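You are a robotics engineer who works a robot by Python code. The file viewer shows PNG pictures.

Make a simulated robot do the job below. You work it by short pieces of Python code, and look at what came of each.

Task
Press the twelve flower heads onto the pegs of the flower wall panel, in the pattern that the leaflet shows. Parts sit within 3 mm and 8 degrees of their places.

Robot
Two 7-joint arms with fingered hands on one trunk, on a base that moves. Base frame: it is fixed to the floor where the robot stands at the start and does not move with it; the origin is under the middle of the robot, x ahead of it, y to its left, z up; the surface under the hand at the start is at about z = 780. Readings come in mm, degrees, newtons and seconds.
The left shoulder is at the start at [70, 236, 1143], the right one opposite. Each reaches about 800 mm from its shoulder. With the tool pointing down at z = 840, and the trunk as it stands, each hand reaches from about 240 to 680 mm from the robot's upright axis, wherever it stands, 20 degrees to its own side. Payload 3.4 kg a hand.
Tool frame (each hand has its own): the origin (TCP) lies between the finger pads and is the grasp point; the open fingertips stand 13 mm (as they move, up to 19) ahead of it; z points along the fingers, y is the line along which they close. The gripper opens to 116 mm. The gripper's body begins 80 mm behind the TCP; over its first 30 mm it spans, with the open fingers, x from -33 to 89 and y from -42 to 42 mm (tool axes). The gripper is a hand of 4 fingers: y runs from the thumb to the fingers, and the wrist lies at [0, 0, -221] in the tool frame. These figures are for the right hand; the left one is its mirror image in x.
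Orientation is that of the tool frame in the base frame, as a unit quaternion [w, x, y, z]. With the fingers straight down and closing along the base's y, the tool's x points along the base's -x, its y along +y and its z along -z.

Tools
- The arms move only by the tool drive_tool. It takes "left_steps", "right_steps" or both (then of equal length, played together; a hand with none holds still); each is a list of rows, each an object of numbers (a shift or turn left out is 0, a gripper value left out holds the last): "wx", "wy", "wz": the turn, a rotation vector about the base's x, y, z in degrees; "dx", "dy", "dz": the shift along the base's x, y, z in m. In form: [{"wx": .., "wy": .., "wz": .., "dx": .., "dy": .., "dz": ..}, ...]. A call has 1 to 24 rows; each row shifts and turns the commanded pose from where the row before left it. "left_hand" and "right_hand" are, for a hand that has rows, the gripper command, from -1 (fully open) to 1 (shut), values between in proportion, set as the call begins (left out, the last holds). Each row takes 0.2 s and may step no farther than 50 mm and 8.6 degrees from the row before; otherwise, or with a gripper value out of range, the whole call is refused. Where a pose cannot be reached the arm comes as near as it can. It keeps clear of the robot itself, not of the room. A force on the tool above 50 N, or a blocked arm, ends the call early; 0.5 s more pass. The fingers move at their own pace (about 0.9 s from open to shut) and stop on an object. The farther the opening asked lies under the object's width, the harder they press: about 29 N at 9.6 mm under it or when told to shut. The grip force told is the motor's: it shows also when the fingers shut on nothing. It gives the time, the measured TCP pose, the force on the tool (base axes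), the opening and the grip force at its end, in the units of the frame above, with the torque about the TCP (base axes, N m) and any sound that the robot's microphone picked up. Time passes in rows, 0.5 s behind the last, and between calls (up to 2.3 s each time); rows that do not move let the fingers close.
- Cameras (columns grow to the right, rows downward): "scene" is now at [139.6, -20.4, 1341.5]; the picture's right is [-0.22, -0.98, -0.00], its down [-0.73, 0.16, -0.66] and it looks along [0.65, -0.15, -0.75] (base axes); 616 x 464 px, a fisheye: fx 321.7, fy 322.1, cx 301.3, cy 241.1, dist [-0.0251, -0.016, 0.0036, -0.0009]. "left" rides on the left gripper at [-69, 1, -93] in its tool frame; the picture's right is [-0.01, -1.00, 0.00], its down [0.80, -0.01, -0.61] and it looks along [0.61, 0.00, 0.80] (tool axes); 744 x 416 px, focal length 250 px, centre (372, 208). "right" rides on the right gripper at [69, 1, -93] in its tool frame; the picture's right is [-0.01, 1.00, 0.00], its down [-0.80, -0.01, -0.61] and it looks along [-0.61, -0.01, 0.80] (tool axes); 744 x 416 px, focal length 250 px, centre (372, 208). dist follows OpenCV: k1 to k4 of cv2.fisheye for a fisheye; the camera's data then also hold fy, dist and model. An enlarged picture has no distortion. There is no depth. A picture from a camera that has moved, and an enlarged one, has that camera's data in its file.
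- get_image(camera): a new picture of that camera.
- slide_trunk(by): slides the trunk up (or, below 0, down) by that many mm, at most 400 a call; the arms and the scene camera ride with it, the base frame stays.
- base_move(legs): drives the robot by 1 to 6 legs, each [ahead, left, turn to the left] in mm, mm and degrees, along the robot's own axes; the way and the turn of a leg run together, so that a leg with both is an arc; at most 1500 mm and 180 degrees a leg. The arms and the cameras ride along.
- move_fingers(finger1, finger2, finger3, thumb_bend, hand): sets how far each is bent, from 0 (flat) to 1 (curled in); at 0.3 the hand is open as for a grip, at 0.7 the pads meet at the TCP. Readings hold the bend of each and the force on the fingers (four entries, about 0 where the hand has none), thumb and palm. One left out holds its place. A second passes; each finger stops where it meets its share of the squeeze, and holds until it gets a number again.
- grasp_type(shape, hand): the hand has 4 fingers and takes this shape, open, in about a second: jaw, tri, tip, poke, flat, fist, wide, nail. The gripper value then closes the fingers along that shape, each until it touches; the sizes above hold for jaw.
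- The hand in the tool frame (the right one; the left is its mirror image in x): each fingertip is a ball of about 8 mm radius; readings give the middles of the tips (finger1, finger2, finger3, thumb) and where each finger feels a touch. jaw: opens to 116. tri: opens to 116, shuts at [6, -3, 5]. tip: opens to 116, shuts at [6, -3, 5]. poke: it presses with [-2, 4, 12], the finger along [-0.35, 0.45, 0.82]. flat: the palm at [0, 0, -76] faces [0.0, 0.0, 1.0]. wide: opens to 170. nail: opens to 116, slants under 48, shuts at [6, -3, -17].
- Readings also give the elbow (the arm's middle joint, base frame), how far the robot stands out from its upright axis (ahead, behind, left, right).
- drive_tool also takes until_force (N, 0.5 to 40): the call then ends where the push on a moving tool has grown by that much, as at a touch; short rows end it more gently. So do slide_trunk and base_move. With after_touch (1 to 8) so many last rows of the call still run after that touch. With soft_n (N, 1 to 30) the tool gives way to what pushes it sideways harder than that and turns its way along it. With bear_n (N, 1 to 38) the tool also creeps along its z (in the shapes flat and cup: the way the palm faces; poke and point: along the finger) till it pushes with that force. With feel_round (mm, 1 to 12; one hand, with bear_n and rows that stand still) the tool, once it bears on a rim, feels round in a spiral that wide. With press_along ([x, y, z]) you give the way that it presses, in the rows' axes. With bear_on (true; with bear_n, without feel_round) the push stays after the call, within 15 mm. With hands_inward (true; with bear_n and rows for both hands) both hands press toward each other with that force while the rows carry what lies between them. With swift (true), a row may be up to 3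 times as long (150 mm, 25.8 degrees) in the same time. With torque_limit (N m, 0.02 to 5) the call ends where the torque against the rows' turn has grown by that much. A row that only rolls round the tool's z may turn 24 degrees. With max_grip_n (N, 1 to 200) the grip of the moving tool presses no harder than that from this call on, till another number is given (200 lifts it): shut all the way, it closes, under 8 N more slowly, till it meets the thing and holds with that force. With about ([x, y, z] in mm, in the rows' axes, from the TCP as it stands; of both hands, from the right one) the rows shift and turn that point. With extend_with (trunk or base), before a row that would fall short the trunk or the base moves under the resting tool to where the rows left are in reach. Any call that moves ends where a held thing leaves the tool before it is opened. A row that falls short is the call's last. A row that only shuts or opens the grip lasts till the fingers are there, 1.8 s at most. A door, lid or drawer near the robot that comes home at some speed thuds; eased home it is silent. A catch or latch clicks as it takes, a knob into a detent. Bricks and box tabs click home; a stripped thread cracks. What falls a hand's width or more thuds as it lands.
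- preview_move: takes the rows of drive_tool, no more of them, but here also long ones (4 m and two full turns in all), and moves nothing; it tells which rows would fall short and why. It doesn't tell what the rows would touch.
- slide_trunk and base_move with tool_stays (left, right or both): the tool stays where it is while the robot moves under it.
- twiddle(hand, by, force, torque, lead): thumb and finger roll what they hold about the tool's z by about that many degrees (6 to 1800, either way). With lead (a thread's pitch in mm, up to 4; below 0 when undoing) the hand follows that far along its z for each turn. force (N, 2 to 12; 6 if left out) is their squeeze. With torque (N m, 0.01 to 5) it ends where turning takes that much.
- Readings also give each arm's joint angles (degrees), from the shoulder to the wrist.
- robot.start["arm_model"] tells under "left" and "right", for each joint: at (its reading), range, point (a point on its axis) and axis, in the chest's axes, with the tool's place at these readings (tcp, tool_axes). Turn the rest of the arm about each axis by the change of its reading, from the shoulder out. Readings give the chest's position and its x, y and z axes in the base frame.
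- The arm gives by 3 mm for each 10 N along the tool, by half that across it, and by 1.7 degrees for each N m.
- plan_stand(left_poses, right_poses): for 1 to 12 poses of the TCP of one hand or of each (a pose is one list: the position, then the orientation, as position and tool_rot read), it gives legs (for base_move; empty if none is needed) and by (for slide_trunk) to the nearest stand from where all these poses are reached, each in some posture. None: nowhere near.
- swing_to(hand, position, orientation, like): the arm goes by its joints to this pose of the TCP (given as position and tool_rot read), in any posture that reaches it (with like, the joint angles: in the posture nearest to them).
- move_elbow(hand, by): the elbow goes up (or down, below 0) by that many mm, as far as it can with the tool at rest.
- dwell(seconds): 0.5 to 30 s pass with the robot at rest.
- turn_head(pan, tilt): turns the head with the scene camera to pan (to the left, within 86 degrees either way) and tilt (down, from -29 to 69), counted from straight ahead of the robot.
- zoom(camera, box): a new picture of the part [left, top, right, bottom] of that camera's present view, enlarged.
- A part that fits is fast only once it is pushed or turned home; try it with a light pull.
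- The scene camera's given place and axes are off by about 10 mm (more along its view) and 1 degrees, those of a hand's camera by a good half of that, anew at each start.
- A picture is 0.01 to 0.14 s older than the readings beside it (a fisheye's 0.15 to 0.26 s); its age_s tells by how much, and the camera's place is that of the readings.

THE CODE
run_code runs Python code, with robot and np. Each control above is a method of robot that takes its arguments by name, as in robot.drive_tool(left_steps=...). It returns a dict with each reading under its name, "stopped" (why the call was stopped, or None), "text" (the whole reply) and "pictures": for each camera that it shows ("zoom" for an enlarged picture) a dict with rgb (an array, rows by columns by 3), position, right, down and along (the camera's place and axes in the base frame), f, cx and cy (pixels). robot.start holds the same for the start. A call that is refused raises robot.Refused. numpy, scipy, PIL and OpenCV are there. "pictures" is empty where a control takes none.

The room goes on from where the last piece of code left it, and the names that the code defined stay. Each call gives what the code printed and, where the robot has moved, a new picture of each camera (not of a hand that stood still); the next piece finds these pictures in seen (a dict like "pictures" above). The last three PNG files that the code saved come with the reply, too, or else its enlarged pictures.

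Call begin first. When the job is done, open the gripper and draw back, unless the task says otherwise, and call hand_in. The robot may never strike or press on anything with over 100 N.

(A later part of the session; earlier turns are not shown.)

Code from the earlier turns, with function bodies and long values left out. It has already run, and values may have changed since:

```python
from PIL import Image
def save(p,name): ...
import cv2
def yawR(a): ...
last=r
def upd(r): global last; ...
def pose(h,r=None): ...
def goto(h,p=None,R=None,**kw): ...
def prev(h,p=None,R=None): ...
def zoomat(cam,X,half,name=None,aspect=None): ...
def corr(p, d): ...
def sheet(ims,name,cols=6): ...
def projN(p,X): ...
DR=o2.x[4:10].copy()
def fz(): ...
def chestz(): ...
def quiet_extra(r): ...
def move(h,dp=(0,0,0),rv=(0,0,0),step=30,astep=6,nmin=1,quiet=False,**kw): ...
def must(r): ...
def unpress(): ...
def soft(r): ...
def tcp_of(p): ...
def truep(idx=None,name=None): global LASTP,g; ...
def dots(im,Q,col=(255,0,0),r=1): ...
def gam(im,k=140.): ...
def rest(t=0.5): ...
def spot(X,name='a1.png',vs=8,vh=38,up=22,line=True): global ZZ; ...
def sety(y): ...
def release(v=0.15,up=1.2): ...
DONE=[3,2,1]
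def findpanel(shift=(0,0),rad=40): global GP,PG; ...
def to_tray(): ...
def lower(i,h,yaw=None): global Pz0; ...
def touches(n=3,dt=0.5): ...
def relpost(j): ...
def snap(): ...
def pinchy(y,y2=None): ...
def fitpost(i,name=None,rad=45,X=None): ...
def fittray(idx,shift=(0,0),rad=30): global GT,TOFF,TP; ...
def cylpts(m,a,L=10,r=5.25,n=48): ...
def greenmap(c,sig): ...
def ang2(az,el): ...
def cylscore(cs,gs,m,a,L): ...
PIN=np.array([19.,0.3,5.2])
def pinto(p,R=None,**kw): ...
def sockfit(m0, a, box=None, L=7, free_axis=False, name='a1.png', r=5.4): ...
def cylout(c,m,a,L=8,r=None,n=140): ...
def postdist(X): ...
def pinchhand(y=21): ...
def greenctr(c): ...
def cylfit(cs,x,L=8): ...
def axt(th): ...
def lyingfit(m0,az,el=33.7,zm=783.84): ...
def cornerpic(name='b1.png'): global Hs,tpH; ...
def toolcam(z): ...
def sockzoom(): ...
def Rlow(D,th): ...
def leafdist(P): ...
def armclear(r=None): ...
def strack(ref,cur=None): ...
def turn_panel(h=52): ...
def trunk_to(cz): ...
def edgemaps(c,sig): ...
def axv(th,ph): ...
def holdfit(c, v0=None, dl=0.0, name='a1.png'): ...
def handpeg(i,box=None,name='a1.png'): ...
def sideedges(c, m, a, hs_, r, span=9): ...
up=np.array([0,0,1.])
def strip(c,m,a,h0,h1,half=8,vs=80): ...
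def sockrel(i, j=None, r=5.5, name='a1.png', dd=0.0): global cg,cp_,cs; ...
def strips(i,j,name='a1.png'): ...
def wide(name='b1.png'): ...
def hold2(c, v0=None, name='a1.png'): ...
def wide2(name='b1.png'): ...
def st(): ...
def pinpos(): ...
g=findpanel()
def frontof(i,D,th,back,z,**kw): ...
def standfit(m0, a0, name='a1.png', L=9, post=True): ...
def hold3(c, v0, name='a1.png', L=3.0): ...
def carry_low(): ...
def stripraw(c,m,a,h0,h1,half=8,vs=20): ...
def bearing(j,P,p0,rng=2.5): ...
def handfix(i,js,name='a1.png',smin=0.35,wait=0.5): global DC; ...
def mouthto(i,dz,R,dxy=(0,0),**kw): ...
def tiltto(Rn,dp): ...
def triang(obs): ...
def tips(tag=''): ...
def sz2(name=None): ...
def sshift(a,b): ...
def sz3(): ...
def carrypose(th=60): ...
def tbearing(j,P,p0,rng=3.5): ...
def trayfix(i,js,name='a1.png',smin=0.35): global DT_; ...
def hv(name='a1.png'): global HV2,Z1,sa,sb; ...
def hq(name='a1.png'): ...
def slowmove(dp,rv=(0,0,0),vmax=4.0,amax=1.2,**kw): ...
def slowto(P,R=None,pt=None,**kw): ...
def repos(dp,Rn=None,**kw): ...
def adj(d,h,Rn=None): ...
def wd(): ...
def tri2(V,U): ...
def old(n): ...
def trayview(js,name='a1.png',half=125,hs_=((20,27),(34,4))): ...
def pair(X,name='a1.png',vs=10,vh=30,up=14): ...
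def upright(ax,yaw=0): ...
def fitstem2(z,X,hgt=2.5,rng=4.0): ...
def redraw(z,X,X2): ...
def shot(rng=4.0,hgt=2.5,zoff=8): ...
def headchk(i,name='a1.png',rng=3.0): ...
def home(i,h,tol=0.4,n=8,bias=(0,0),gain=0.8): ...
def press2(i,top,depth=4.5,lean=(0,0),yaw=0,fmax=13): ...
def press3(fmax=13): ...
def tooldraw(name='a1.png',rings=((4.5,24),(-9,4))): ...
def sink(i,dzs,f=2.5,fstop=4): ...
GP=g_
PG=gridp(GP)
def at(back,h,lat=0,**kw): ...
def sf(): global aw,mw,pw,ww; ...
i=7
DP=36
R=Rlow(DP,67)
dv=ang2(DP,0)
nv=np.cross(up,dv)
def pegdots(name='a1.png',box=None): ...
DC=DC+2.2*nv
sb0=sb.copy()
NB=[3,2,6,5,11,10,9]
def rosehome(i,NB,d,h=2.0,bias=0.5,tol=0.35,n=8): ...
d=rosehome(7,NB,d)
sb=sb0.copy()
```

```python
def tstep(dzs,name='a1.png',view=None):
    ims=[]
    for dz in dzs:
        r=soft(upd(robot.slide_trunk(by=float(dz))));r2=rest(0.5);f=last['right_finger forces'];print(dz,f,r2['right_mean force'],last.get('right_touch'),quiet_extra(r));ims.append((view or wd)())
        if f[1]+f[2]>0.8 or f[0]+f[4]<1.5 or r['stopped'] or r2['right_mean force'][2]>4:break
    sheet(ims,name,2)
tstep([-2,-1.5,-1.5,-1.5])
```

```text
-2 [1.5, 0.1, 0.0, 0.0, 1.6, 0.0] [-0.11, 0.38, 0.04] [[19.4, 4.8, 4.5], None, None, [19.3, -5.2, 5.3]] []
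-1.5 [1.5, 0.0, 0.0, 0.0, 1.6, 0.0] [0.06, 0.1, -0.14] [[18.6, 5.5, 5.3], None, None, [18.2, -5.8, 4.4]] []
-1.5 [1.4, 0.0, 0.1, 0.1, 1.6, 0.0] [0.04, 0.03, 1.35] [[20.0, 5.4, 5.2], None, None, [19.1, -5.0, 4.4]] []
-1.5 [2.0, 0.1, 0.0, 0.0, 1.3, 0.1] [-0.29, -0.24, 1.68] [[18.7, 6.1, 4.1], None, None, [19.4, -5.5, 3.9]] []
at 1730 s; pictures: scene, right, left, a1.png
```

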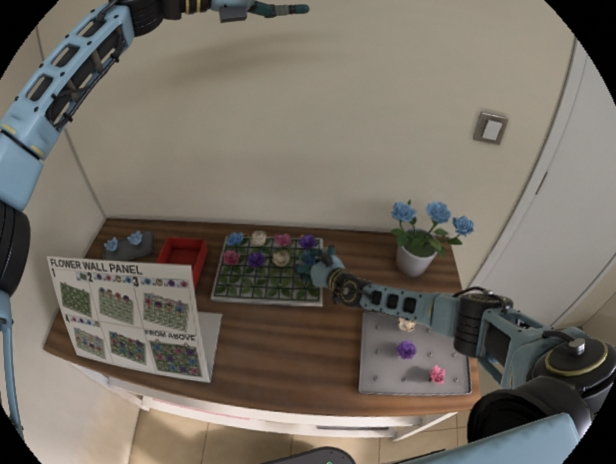

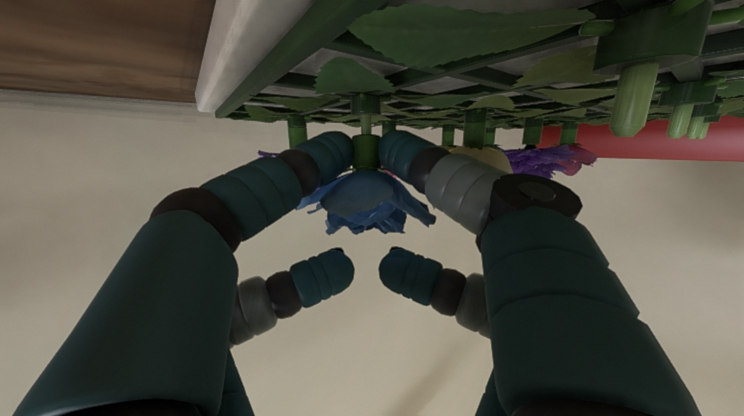

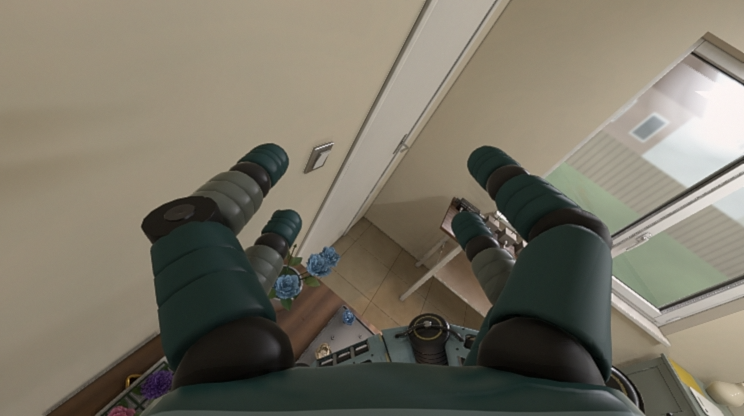

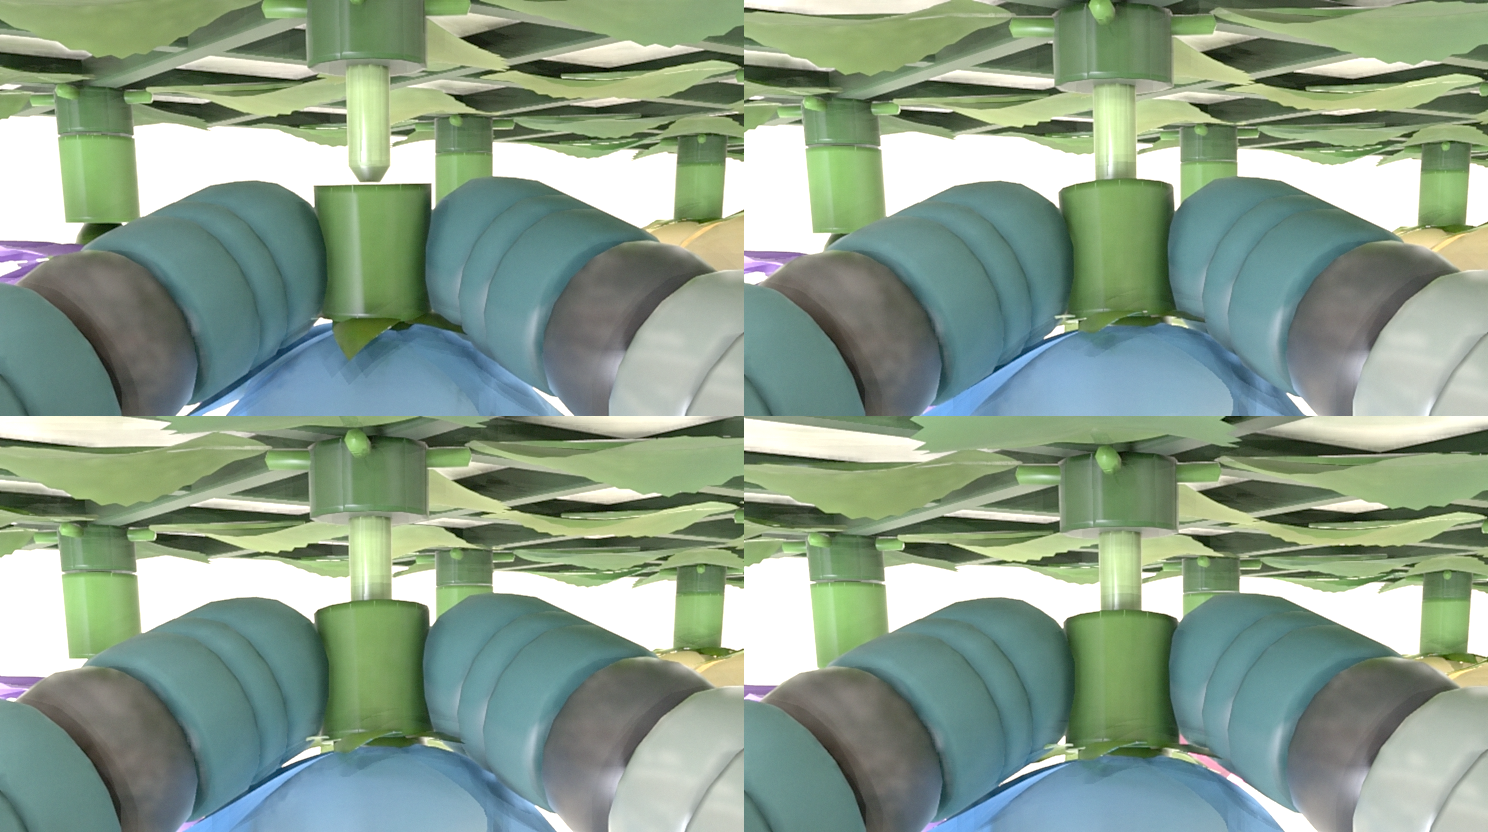

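```python
HV2=np.array([6.3,0.3,58,0,0.]);hq();print('lean back',67-HV2[2])
ims=[wd()]
soft(move('right',1.2*dv,step=0.6,quiet=True));rest();hq();print('lean back',67-HV2[2],last['right_mean force']);ims.append(wd());sheet(ims,'b1.png',2)
```

```text
w 8.4 g 1.7 ff [2.0, 0.1, 0.0, 0.0, 1.3, 0.1] tips [[18.6, 12.3, 6.6], [-18.3, 12.1, -20.1], [-19.5, -12.5, -21.5], [18.9, -11.1, 4.1]] touch [[18.7, 6.1, 4.1], None, None, [19.4, -5.5, 3.9]]
   hold h0 7.38 y 0.31 theta 61.6 roll -0.0 dl -10.97 score 0.68 mouth [19.98  0.32 17.76]
lean back 5.414589699876593
w 8.4 g 1.7 ff [1.7, 0.0, 0.0, 0.1, 1.5, 0.1] tips [[18.7, 11.8, 5.2], [-18.3, 12.1, -20.1], [-19.5, -12.5, -21.5], [18.9, -11.1, 4.1]] touch [[19.5, 5.2, 5.8], None, None, [19.3, -5.3, 5.7]]
   hold h0 6.60 y 0.38 theta 65.4 roll -0.7 dl -7.77 score 0.72 mouth [21.46  0.46 14.41]
lean back 1.6329886675962086 [-0.51, -0.42, 0.55]
at 1731 s; pictures: scene, a1.png, b1.png
```

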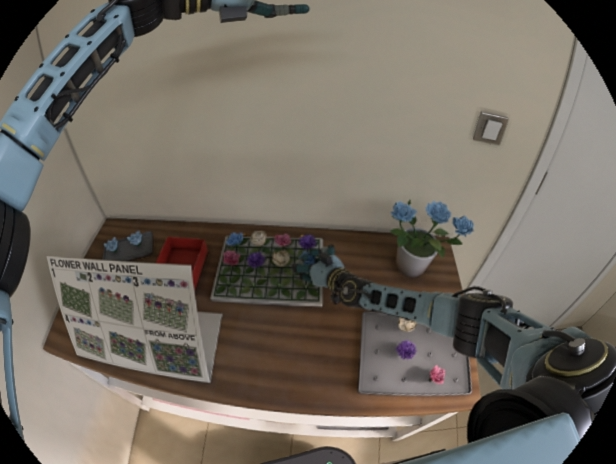

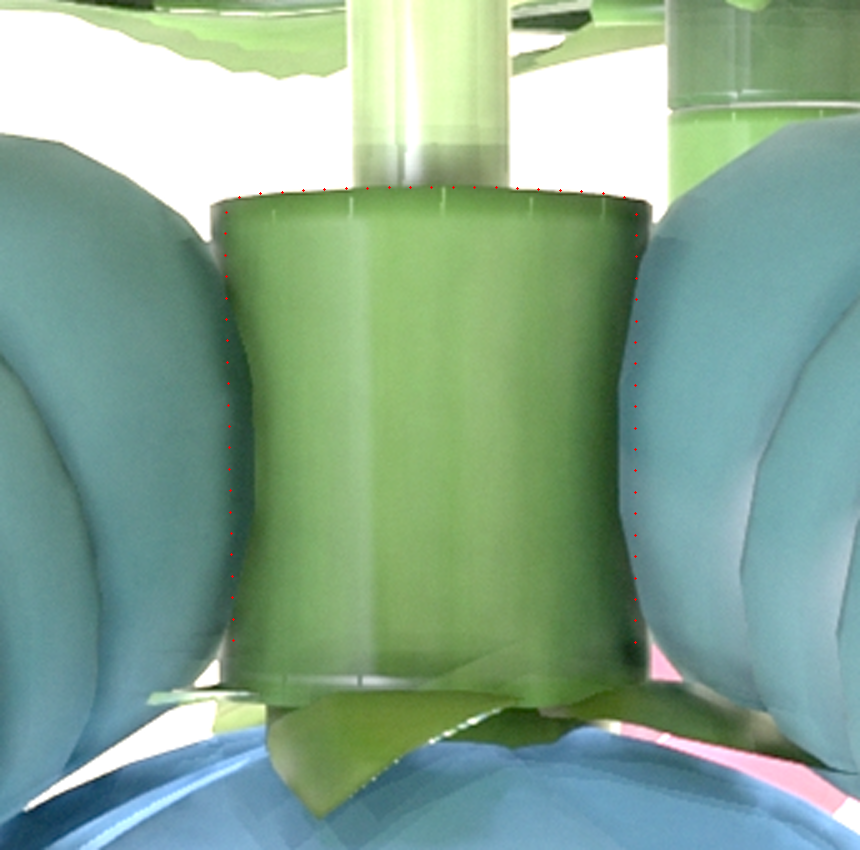

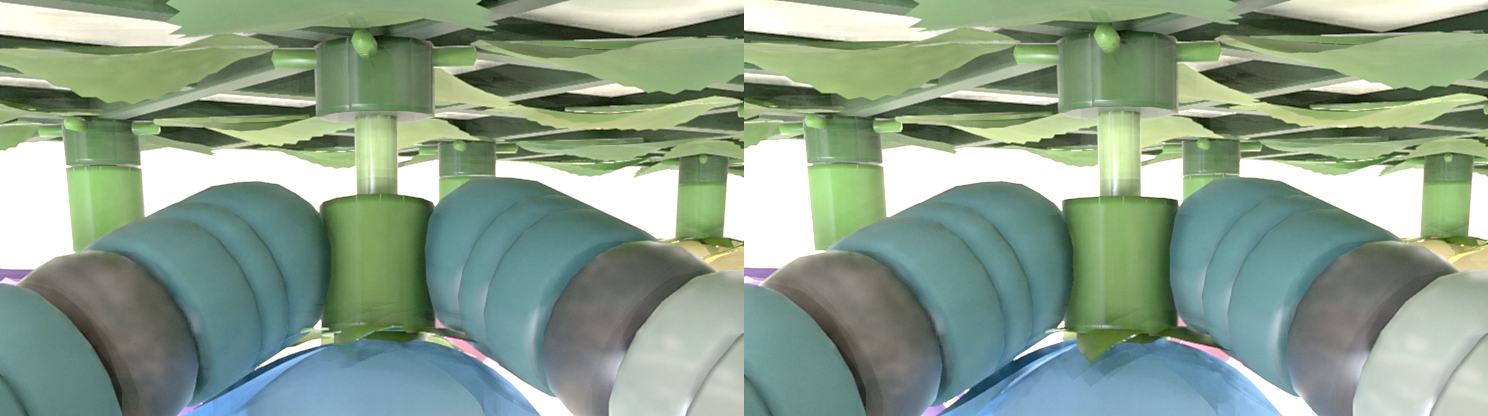

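```python
tstep([-1.5,-1.5,-1.5,-1.5],view=lambda:wide2(None));Image.fromarray(wd()).save('b1.png');print(pinpos()+DC-PG[7])
```

```text
-1.5 [2.2, 0.0, 0.0, 0.1, 1.2, 0.0] [-0.41, 0.28, 1.88] [[19.1, 5.7, 4.0], None, None, [18.9, -5.1, 4.8]] []
-1.5 [1.8, 0.0, 0.0, 0.0, 1.5, 0.0] [-0.04, -0.14, 1.48] [[19.7, 6.2, 5.0], None, None, [18.8, -4.6, 5.2]] []
-1.5 [1.8, 0.0, 0.1, 0.0, 1.6, 0.1] [0.49, -0.04, 1.66] [[18.9, 5.8, 5.1], None, None, [19.3, -5.5, 4.6]] []
-1.5 [1.5, 0.0, 0.0, 0.0, 1.7, 0.1] [0.41, 0.02, 1.82] [[19.0, 4.6, 4.4], None, None, [18.7, -4.9, 5.0]] []
[ 1.31  2.18 -2.1 ]
at 1736 s; pictures: scene, right, left, a1.png, b1.png
```

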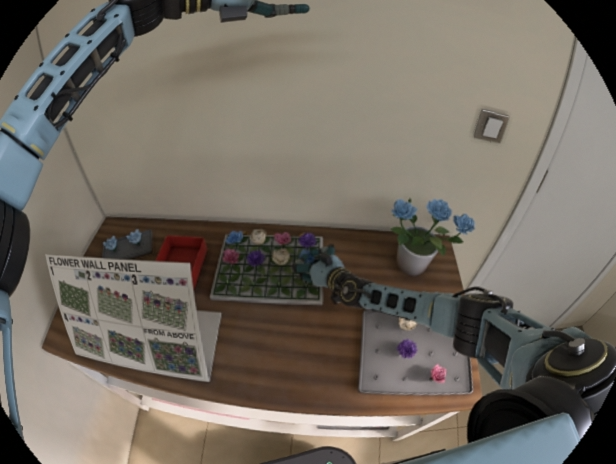

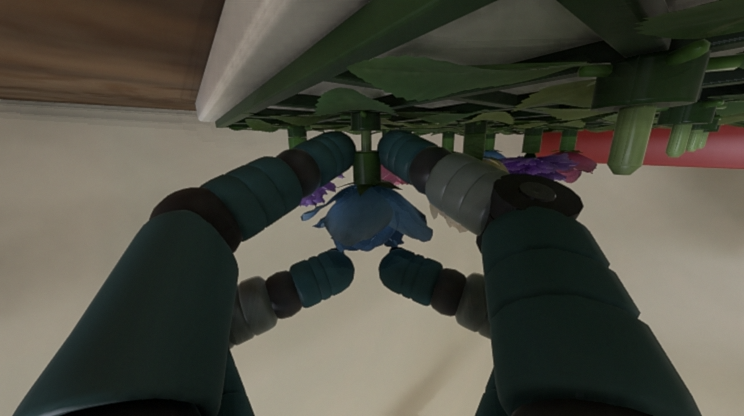

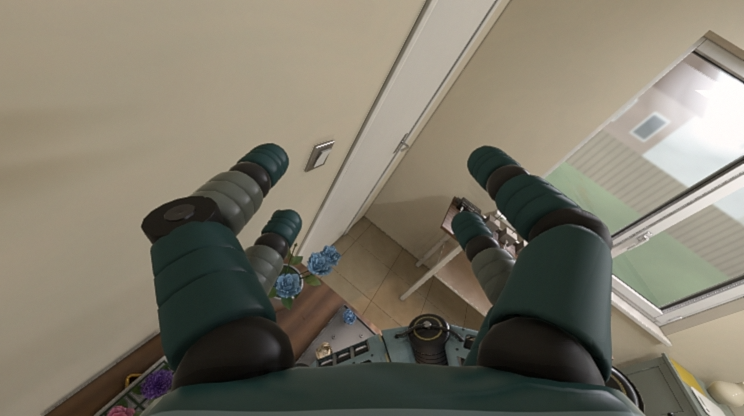

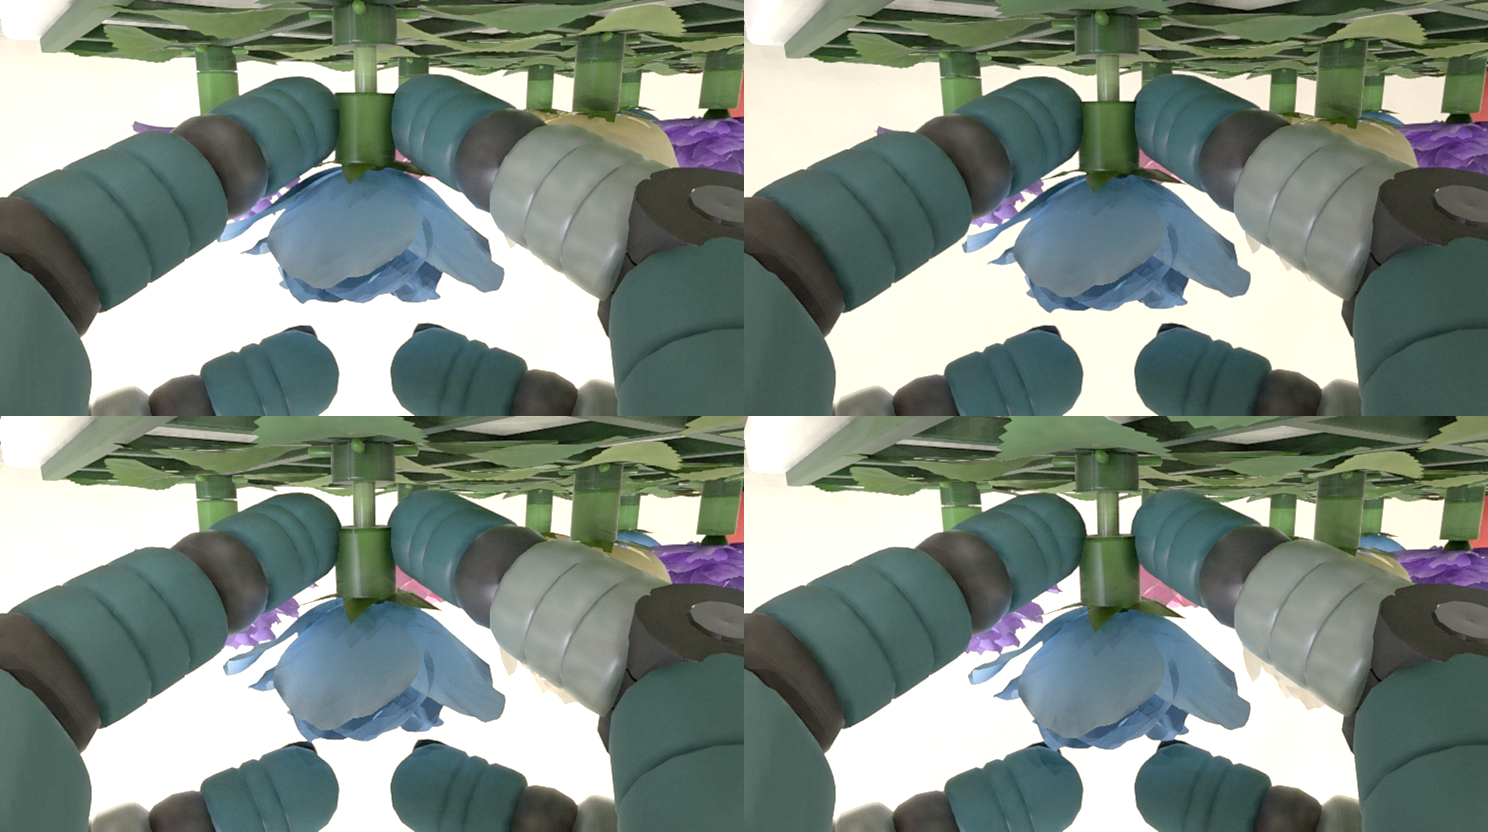

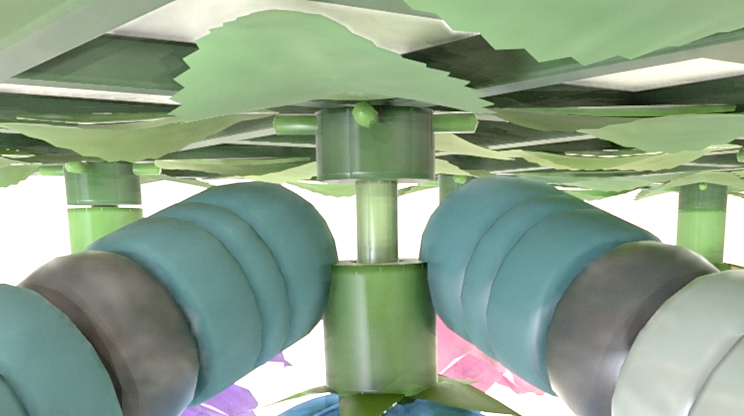

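```python
pinchy(16);ims=[wide2(None)]
soft(upd(robot.slide_trunk(by=4.)));pinchy(21);ims.append(wide2(None))
must(move('right',-20*dv+[0,0,1],step=3,quiet=True,until_force=2.5));ims.append(wide2(None))
P=pinpos();must(pinto(P-22*dv+[0,0,6],Rlow(DP,60),step=4,astep=2,quiet=True,until_force=2.5));rest();ims.append(wide2(None));sheet(ims,'a1.png',2)
mw,aw,pw=standfit(PG[7]-DC+[0,0,-2.5],up,name='c1.png');print('axis dv %.2f nv %.2f'%(aw@dv,aw@nv))
```

```text
w 17.8 g 0.0 ff [0.0, 0.0, 0.0, 0.0, 0.0, 0.0] tips [[19.4, 15.4, 6.5], [-18.3, 12.1, -20.1], [-19.5, -12.5, -21.5], [18.9, -17.4, 5.0]] touch None
w 25.4 g 0.1 ff [0.0, 0.0, 0.0, 0.0, 0.1, 0.0] tips [[17.6, 19.6, 5.6], [-18.3, 12.1, -20.1], [-19.5, -12.5, -21.5], [19.2, -20.8, 5.3]] touch None
stand v [ 1.13  0.36  4.14 -2.23  2.27] score 0.86 mouth [772.17  11.67 808.35] axis [0.01 0.05 1.  ] pinch-mouth [-35.76 -25.77  11.07]
axis dv 0.04 nv 0.04
at 1743 s; pictures: scene, right, left, a1.png, c1.png
```

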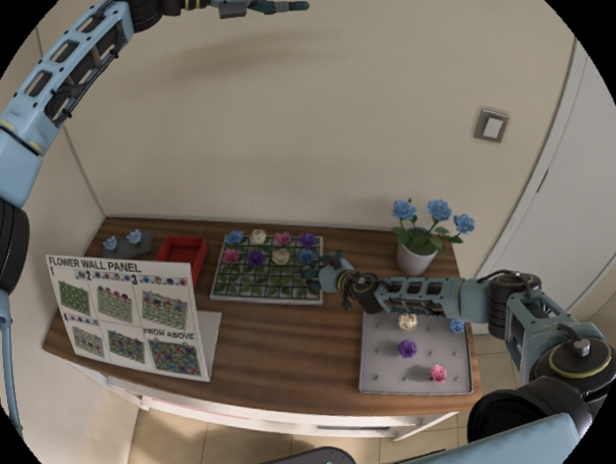

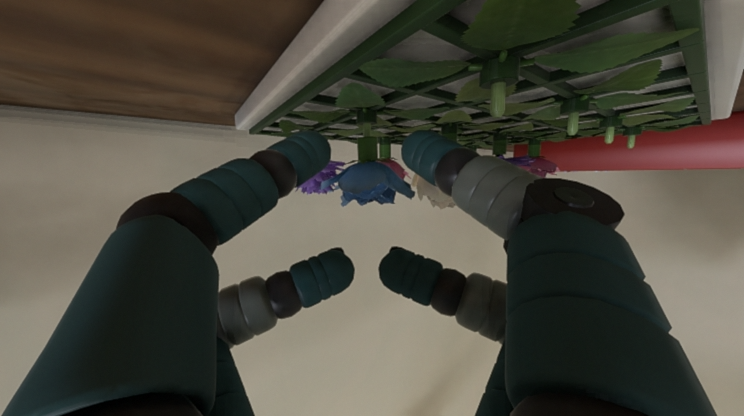

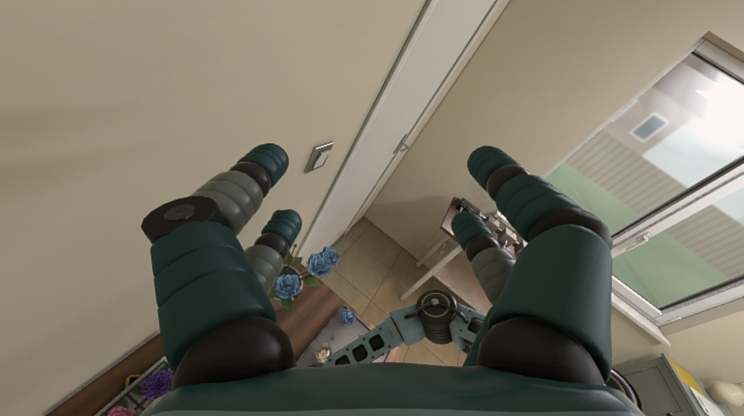

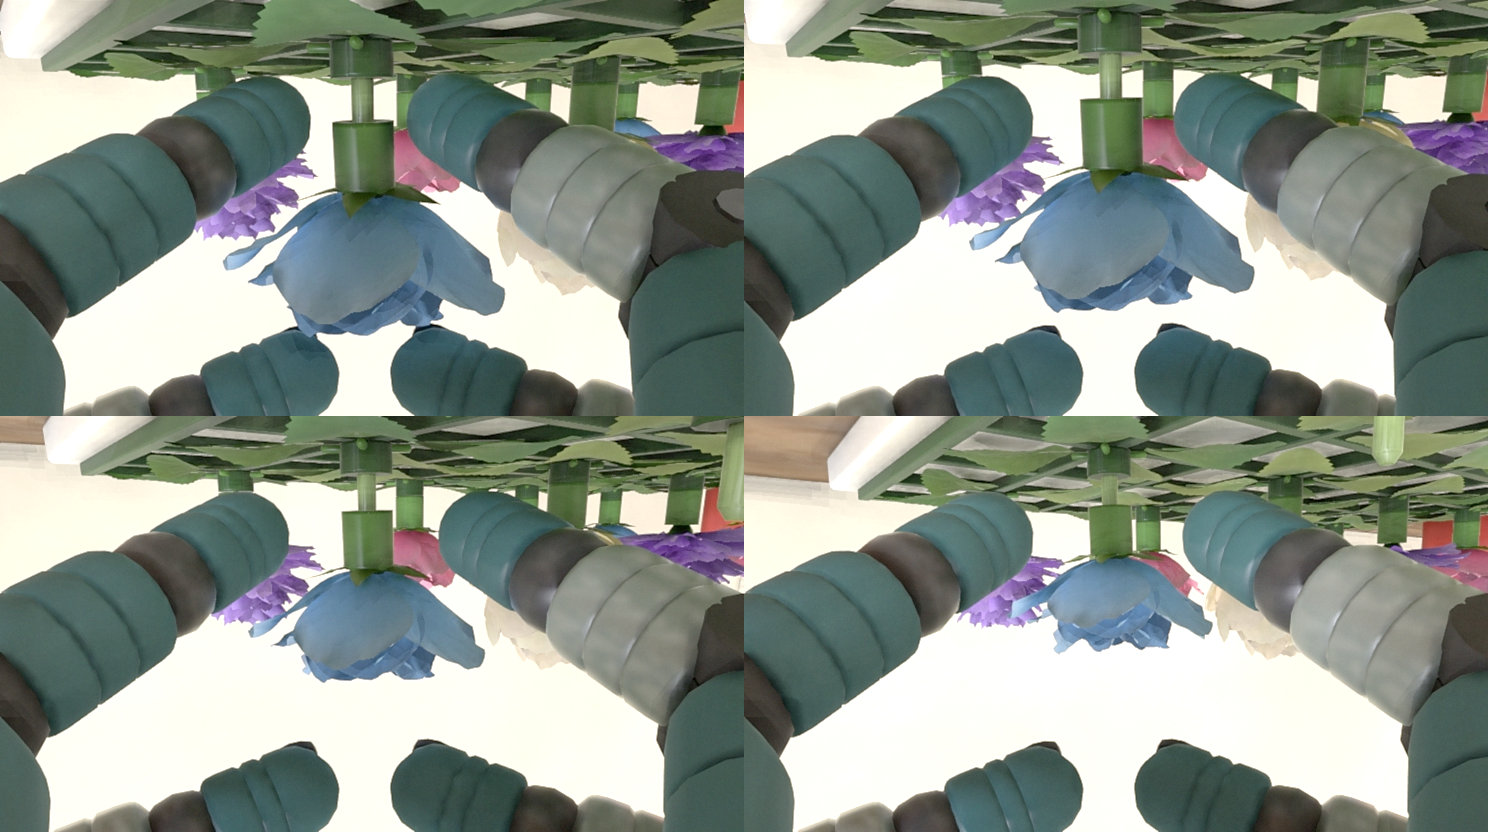

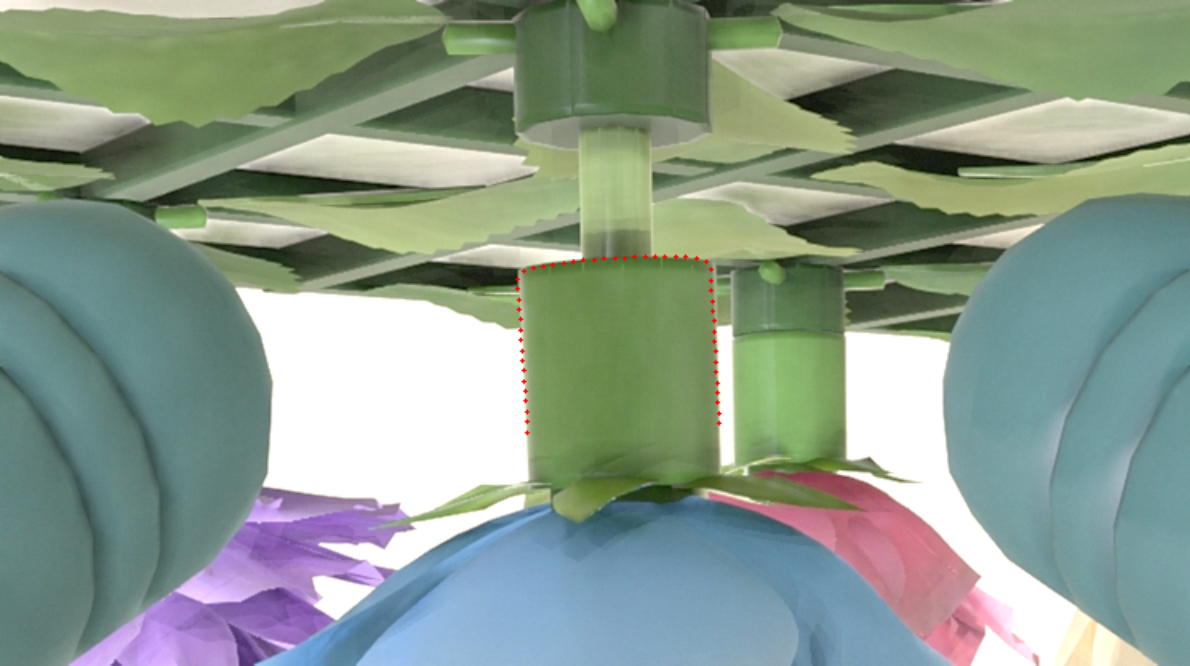

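```python
must(move('right',(0,0,65),step=6,quiet=True,until_force=2.5))
print(prev('right',[755,5,905],yawR(0))[:120])
must(goto('right',[755,5,905],yawR(0),step=15,astep=6,quiet=True));armclear();rest()
tp=truep();print(tp[0]-pose('right')[0])
OFF=(g-GP)[:3].copy();print(OFF)
press2(7,39,2.5,lean=(0.4,1.5))
z=fz();save(z,'a1.png');rest();z=zoomat('scene',PG[7]+[0,0,20],30,'b1.png')
```

```text
every row is in reach
right fingertips at the last pose, as now bent (base frame): [[736.0, 27.0, 899.0], [775.0, 18.0, 
   elbow [ 483.3 -122.5 1219.1] wrist [ 751.    3. 1126.] forearm-leaflet 284 joints [74.5, 3.5, -102.0, 13.7, 98.9, -69.7, -60.7]
bars off [ 1.03 -1.56 -0.12] score 0.51 n 405
[-0.65  0.29 -0.38]
[ 1.03 -1.56 -0.12]
['right hand out of reach, approached as far as the arm can: row 1 (row 1: the arm is stretched; short by 10.0 mm and 1.0 degrees)']
bars off [ 0.35 -0.67 -1.17] score 0.47 n 403
correction [ 15.41   7.28 -90.47]
['right hand out of reach, approached as far as the arm can: row 6 (row 6: the arm is stretched; short by 3.0 mm and 0.0 degrees)']
touch z - expected 14.2
w 0.1 g 0.1 ff [0.0, 0.0, 0.0, 0.1, 0.0, 0.0] tips [[19.4, 11.9, -20.7], [-18.3, 12.1, -20.1], [-19.5, -12.5, -21.5], [0.3, 1.0, 5.3]] touch None
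w 0.1 g 0.0 ff [0.0, 0.0, 0.1, 0.0, 0.1, 0.0] tips [[19.4, 11.9, -20.7], [-18.3, 12.1, -20.1], [-19.5, -12.5, -21.5], [0.3, 1.0, 5.3]] touch None
at 1767 s; pictures: scene, right, a1.png, b1.png
```

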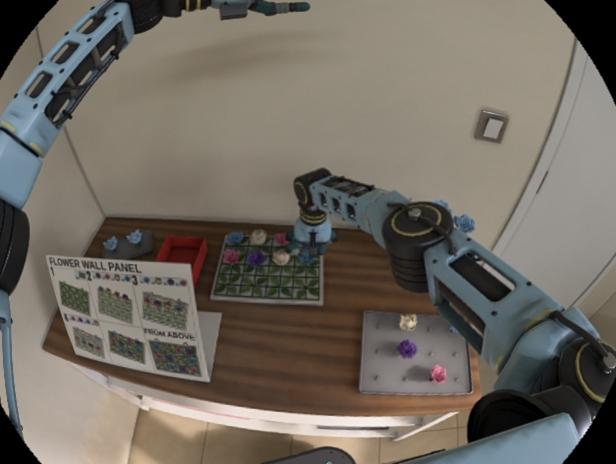

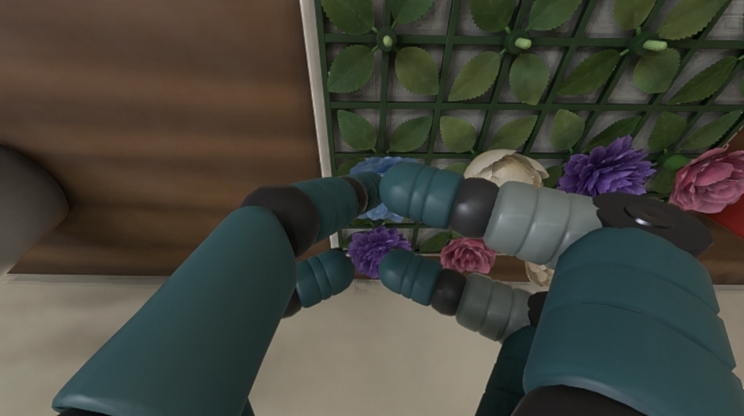

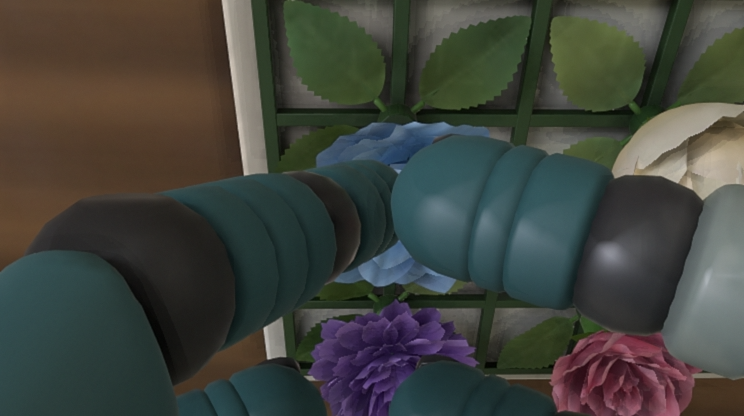

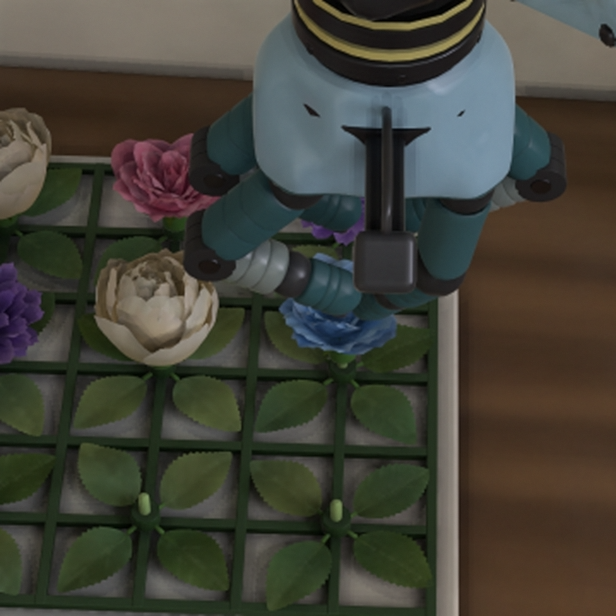

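```python
print(pose('right')[0])
r=must(goto('right',[725,-5,915],yawR(0),step=8));print(r['right_joint angles'])
r=must(upd(robot.base_move(legs=[[0,0,20.]],tool_stays='right')));print(r['robot x, y, heading'],pose('right')[0],r['right_joint angles'])
trunk_to(1060);armclear();print(last['left_elbow'])
upd(robot.turn_head(pan=-40,tilt=36))
print(prev('right',[772,12,855],yawR(0))[:150]);rest()
z=zoomat('scene',PG[7]+[0,0,20],30,'b1.png')
```

```text
[748.1  -0.5 877.4]
right pos [725.8  -5.2 916.1] rot [-0.23  0.11  0.11] F [-0.6, 0.4, 0.6] w 0.1 g 0.1 stop None
[80.1, 19.6, -106.6, 46.6, 96.9, -69.2, -43.2]
[96.0, -23.0, 40.3] [725.8  -2.6 915.1] [81.6, 60.2, -107.5, 79.6, 90.6, -64.8, -30.2]
chest 1062.4 left [ 640.2  207.9 1256.8]
   elbow [ 554.3 -251.5 1093.8] wrist [ 728.   -3. 1137.] forearm-leaflet 281 joints [105.8, 65.8, -97.1, 86.9, 96.4, -97.7, -28.9]
[204.5, 358.3, 1143.5]
every row is in reach
right fingertips at the last pose, as now bent (base frame): [[753.0, 26.0, 875.0], [791.0, 26.0, 876.0], [791.0, 1.0, 876.0], [
at 1778 s; pictures: scene, right, left, b1.png
```

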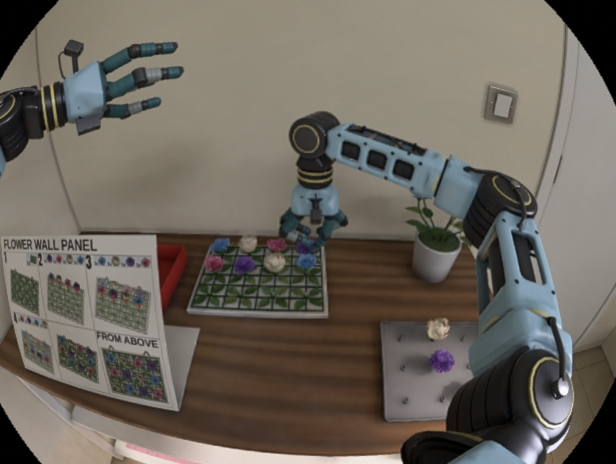

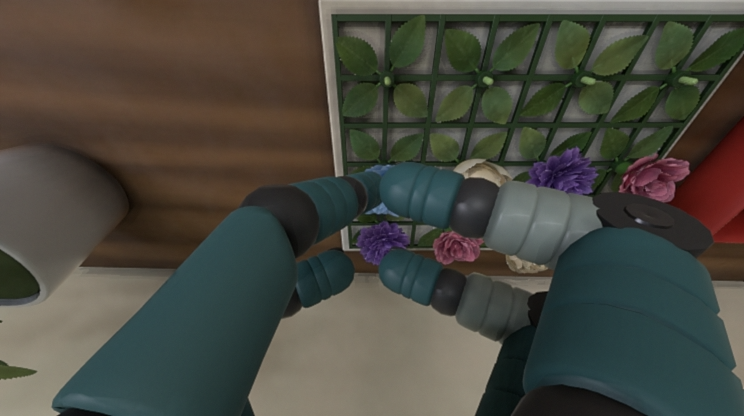

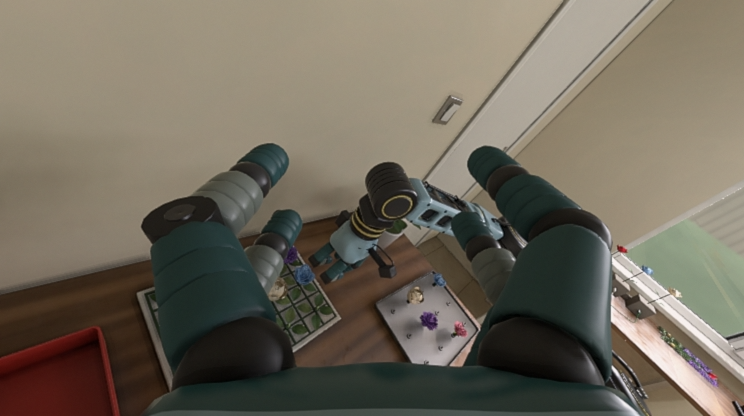

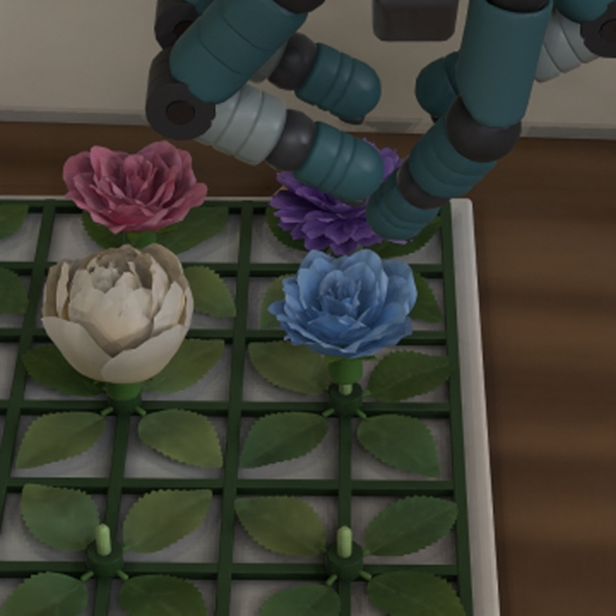

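```python
OFF=np.array([0.5,-1.2,-0.6])
press2(7,39,2.5,lean=(0.4,1.2));rest()
spot(PG[7],'a1.png',vs=6,vh=50,up=30)
```

```text
bars off [-0.14 -0.98 -1.43] score 0.61 n 266
correction [ -0.19  -0.61 -64.61]
touch z - expected -1.2
w 0.1 g 0.0 ff [0.1, 0.1, 0.1, 0.1, 1.6, 0.1] tips [[19.4, 11.9, -20.7], [-18.3, 12.1, -20.1], [-19.5, -12.5, -21.5], [1.4, 0.1, 5.9]] touch [None, None, None, [1.8, -1.8, 16.0]]
w 0.1 g 0.1 ff [0.0, 0.1, 0.1, 0.0, 2.5, 0.0] tips [[19.4, 11.9, -20.7], [-18.3, 12.1, -20.1], [-19.5, -12.5, -21.5], [1.2, 2.3, 6.9]] touch [None, None, None, [1.6, -0.7, 15.8]]
at 1790 s; pictures: scene, right, a1.png
```

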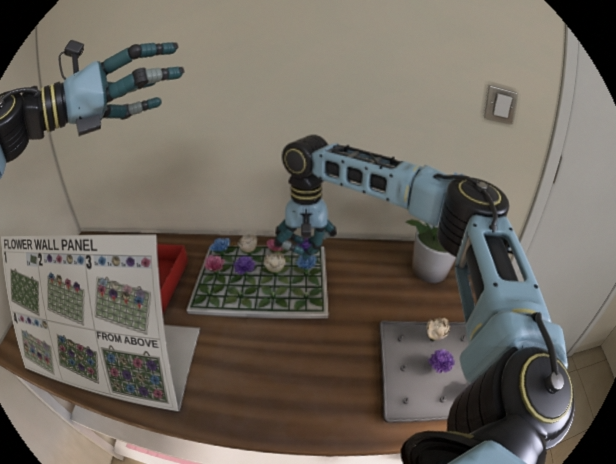

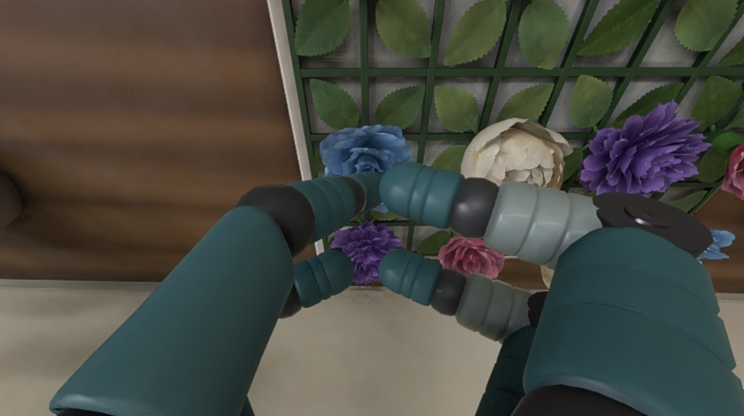

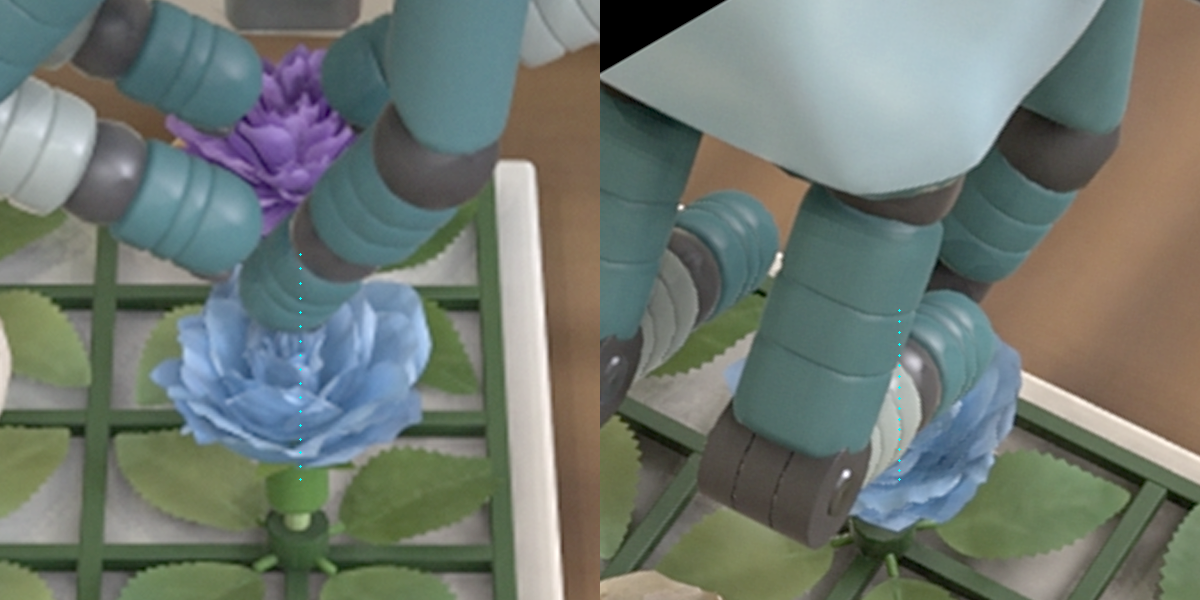

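```python
def tpress(n=10,fmax=17):
    for k in range(n):
        r=upd(robot.slide_trunk(by=-1.5));print(r['right_force'],r['right_finger forces'][4],r.get('right_touch'),quiet_extra(r))
        F=np.array(r['right_force'])
        if 'snap' in r['text']:return True
        if F[2]>fmax or np.hypot(*F[:2])>3.5 or r['stopped']:break
    return False
ok=tpress();rest();spot(PG[7],'a1.png',vs=6,vh=50,up=30)
```

```text
[-0.2, -0.7, 3.3] 3.1 [None, None, None, [3.5, -1.7, 16.0]] []
[0.3, -0.7, 4.5] 4.9 [None, None, None, [2.0, -1.1, 16.2]] []
[-0.1, -0.2, 6.4] 7.1 [None, None, None, [3.5, -2.1, 15.2]] []
[-0.3, 0.5, 4.4] 4.4 [None, None, None, [2.0, -1.2, 16.3]] []
[-1.1, -0.6, 6.1] 6.0 [None, None, None, [1.8, -2.0, 16.3]] ['heard: snap']
at 1795 s; pictures: scene, right, left, a1.png
```

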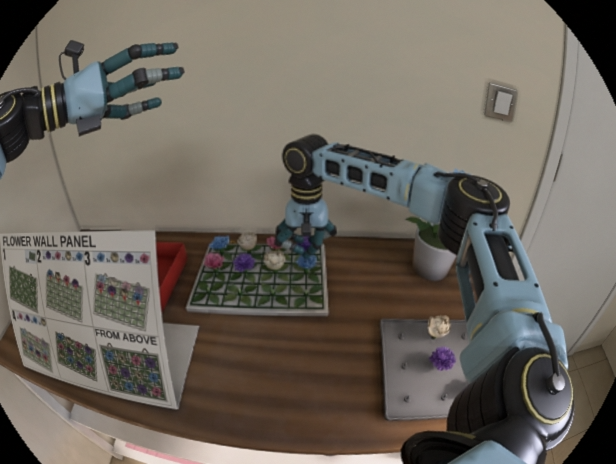

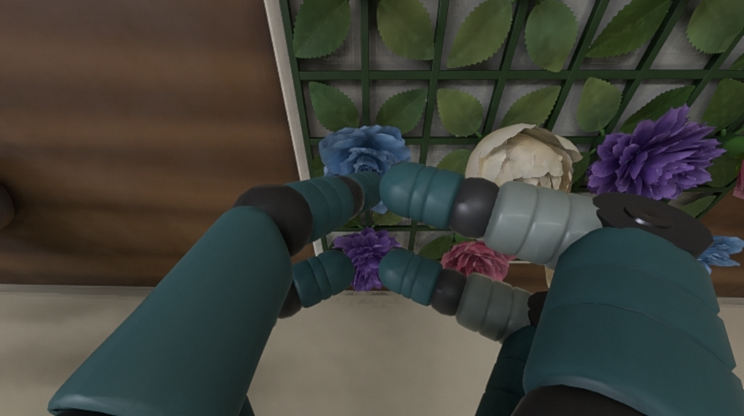

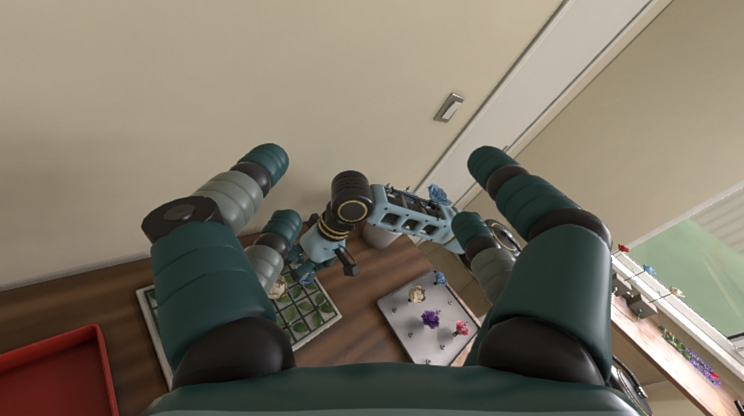

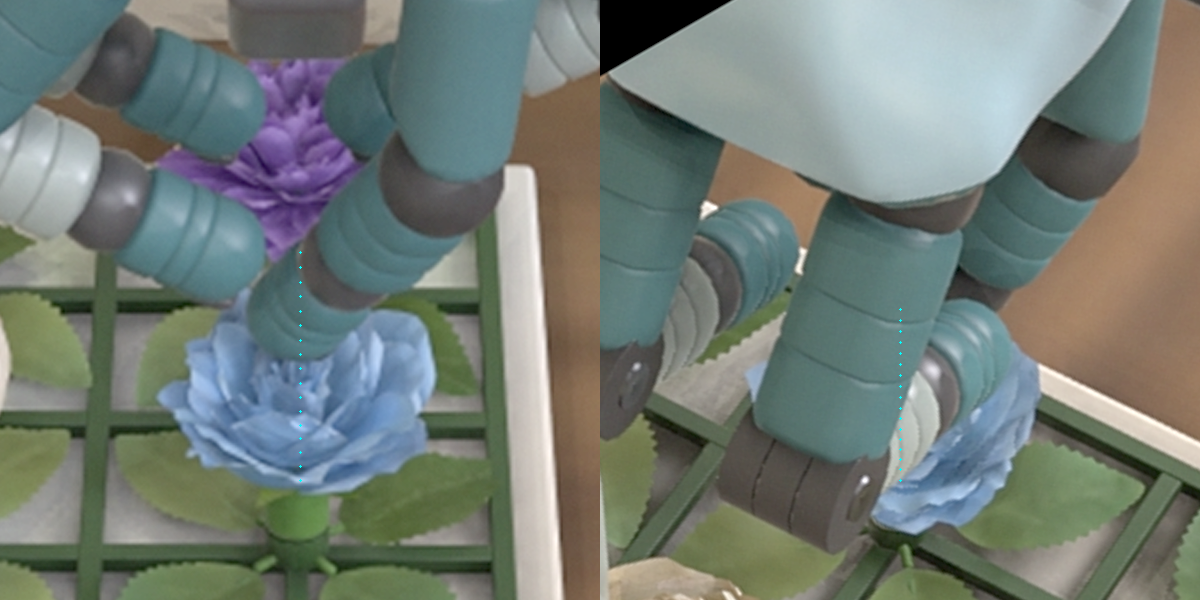

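```python
upd(robot.slide_trunk(by=10));unpress();DONE.append(7)
must(upd(robot.slide_trunk(by=float(1143-chestz()),tool_stays='right')))
must(goto('right',[680,-60,915],yawR(0),step=20,quiet=True))
upd(robot.drive_tool(right_steps=[{}],right_hand=-0.6,max_grip_n=10))
print(prev('right',[575,-235,905],yawR(-5.7))[:120])
must(goto('right',[575,-235,905],yawR(-5.7),step=20,quiet=True));armclear();upd(robot.turn_head(pan=-62,tilt=48));rest()
for j in (0,2,4,6): print(j,fitpost(j,rad=35))
Zt=trayview([1],half=100,hs_=((33,25),(48,4)))
```

```text
every row is in reach
right fingertips at the last pose, as now bent (base frame): [[562.0, -178.0, 899.0], [600.0, -182
   elbow [ 335.3 -429.5 1119.8] wrist [ 575. -233. 1127.] forearm-leaflet 462 joints [99.0, 128.1, -99.5, 133.0, 84.1, -91.7, -38.8]
0 (array([-1.54, -0.22,  0.  ]), 0.95)
2 (array([-2.43,  0.49,  0.  ]), 0.93)
4 (array([-1.44,  0.18,  0.  ]), 0.92)
6 (array([-2.32,  0.92,  0.  ]), 0.93)
at 1808 s; pictures: scene, right, left, a1.png
```

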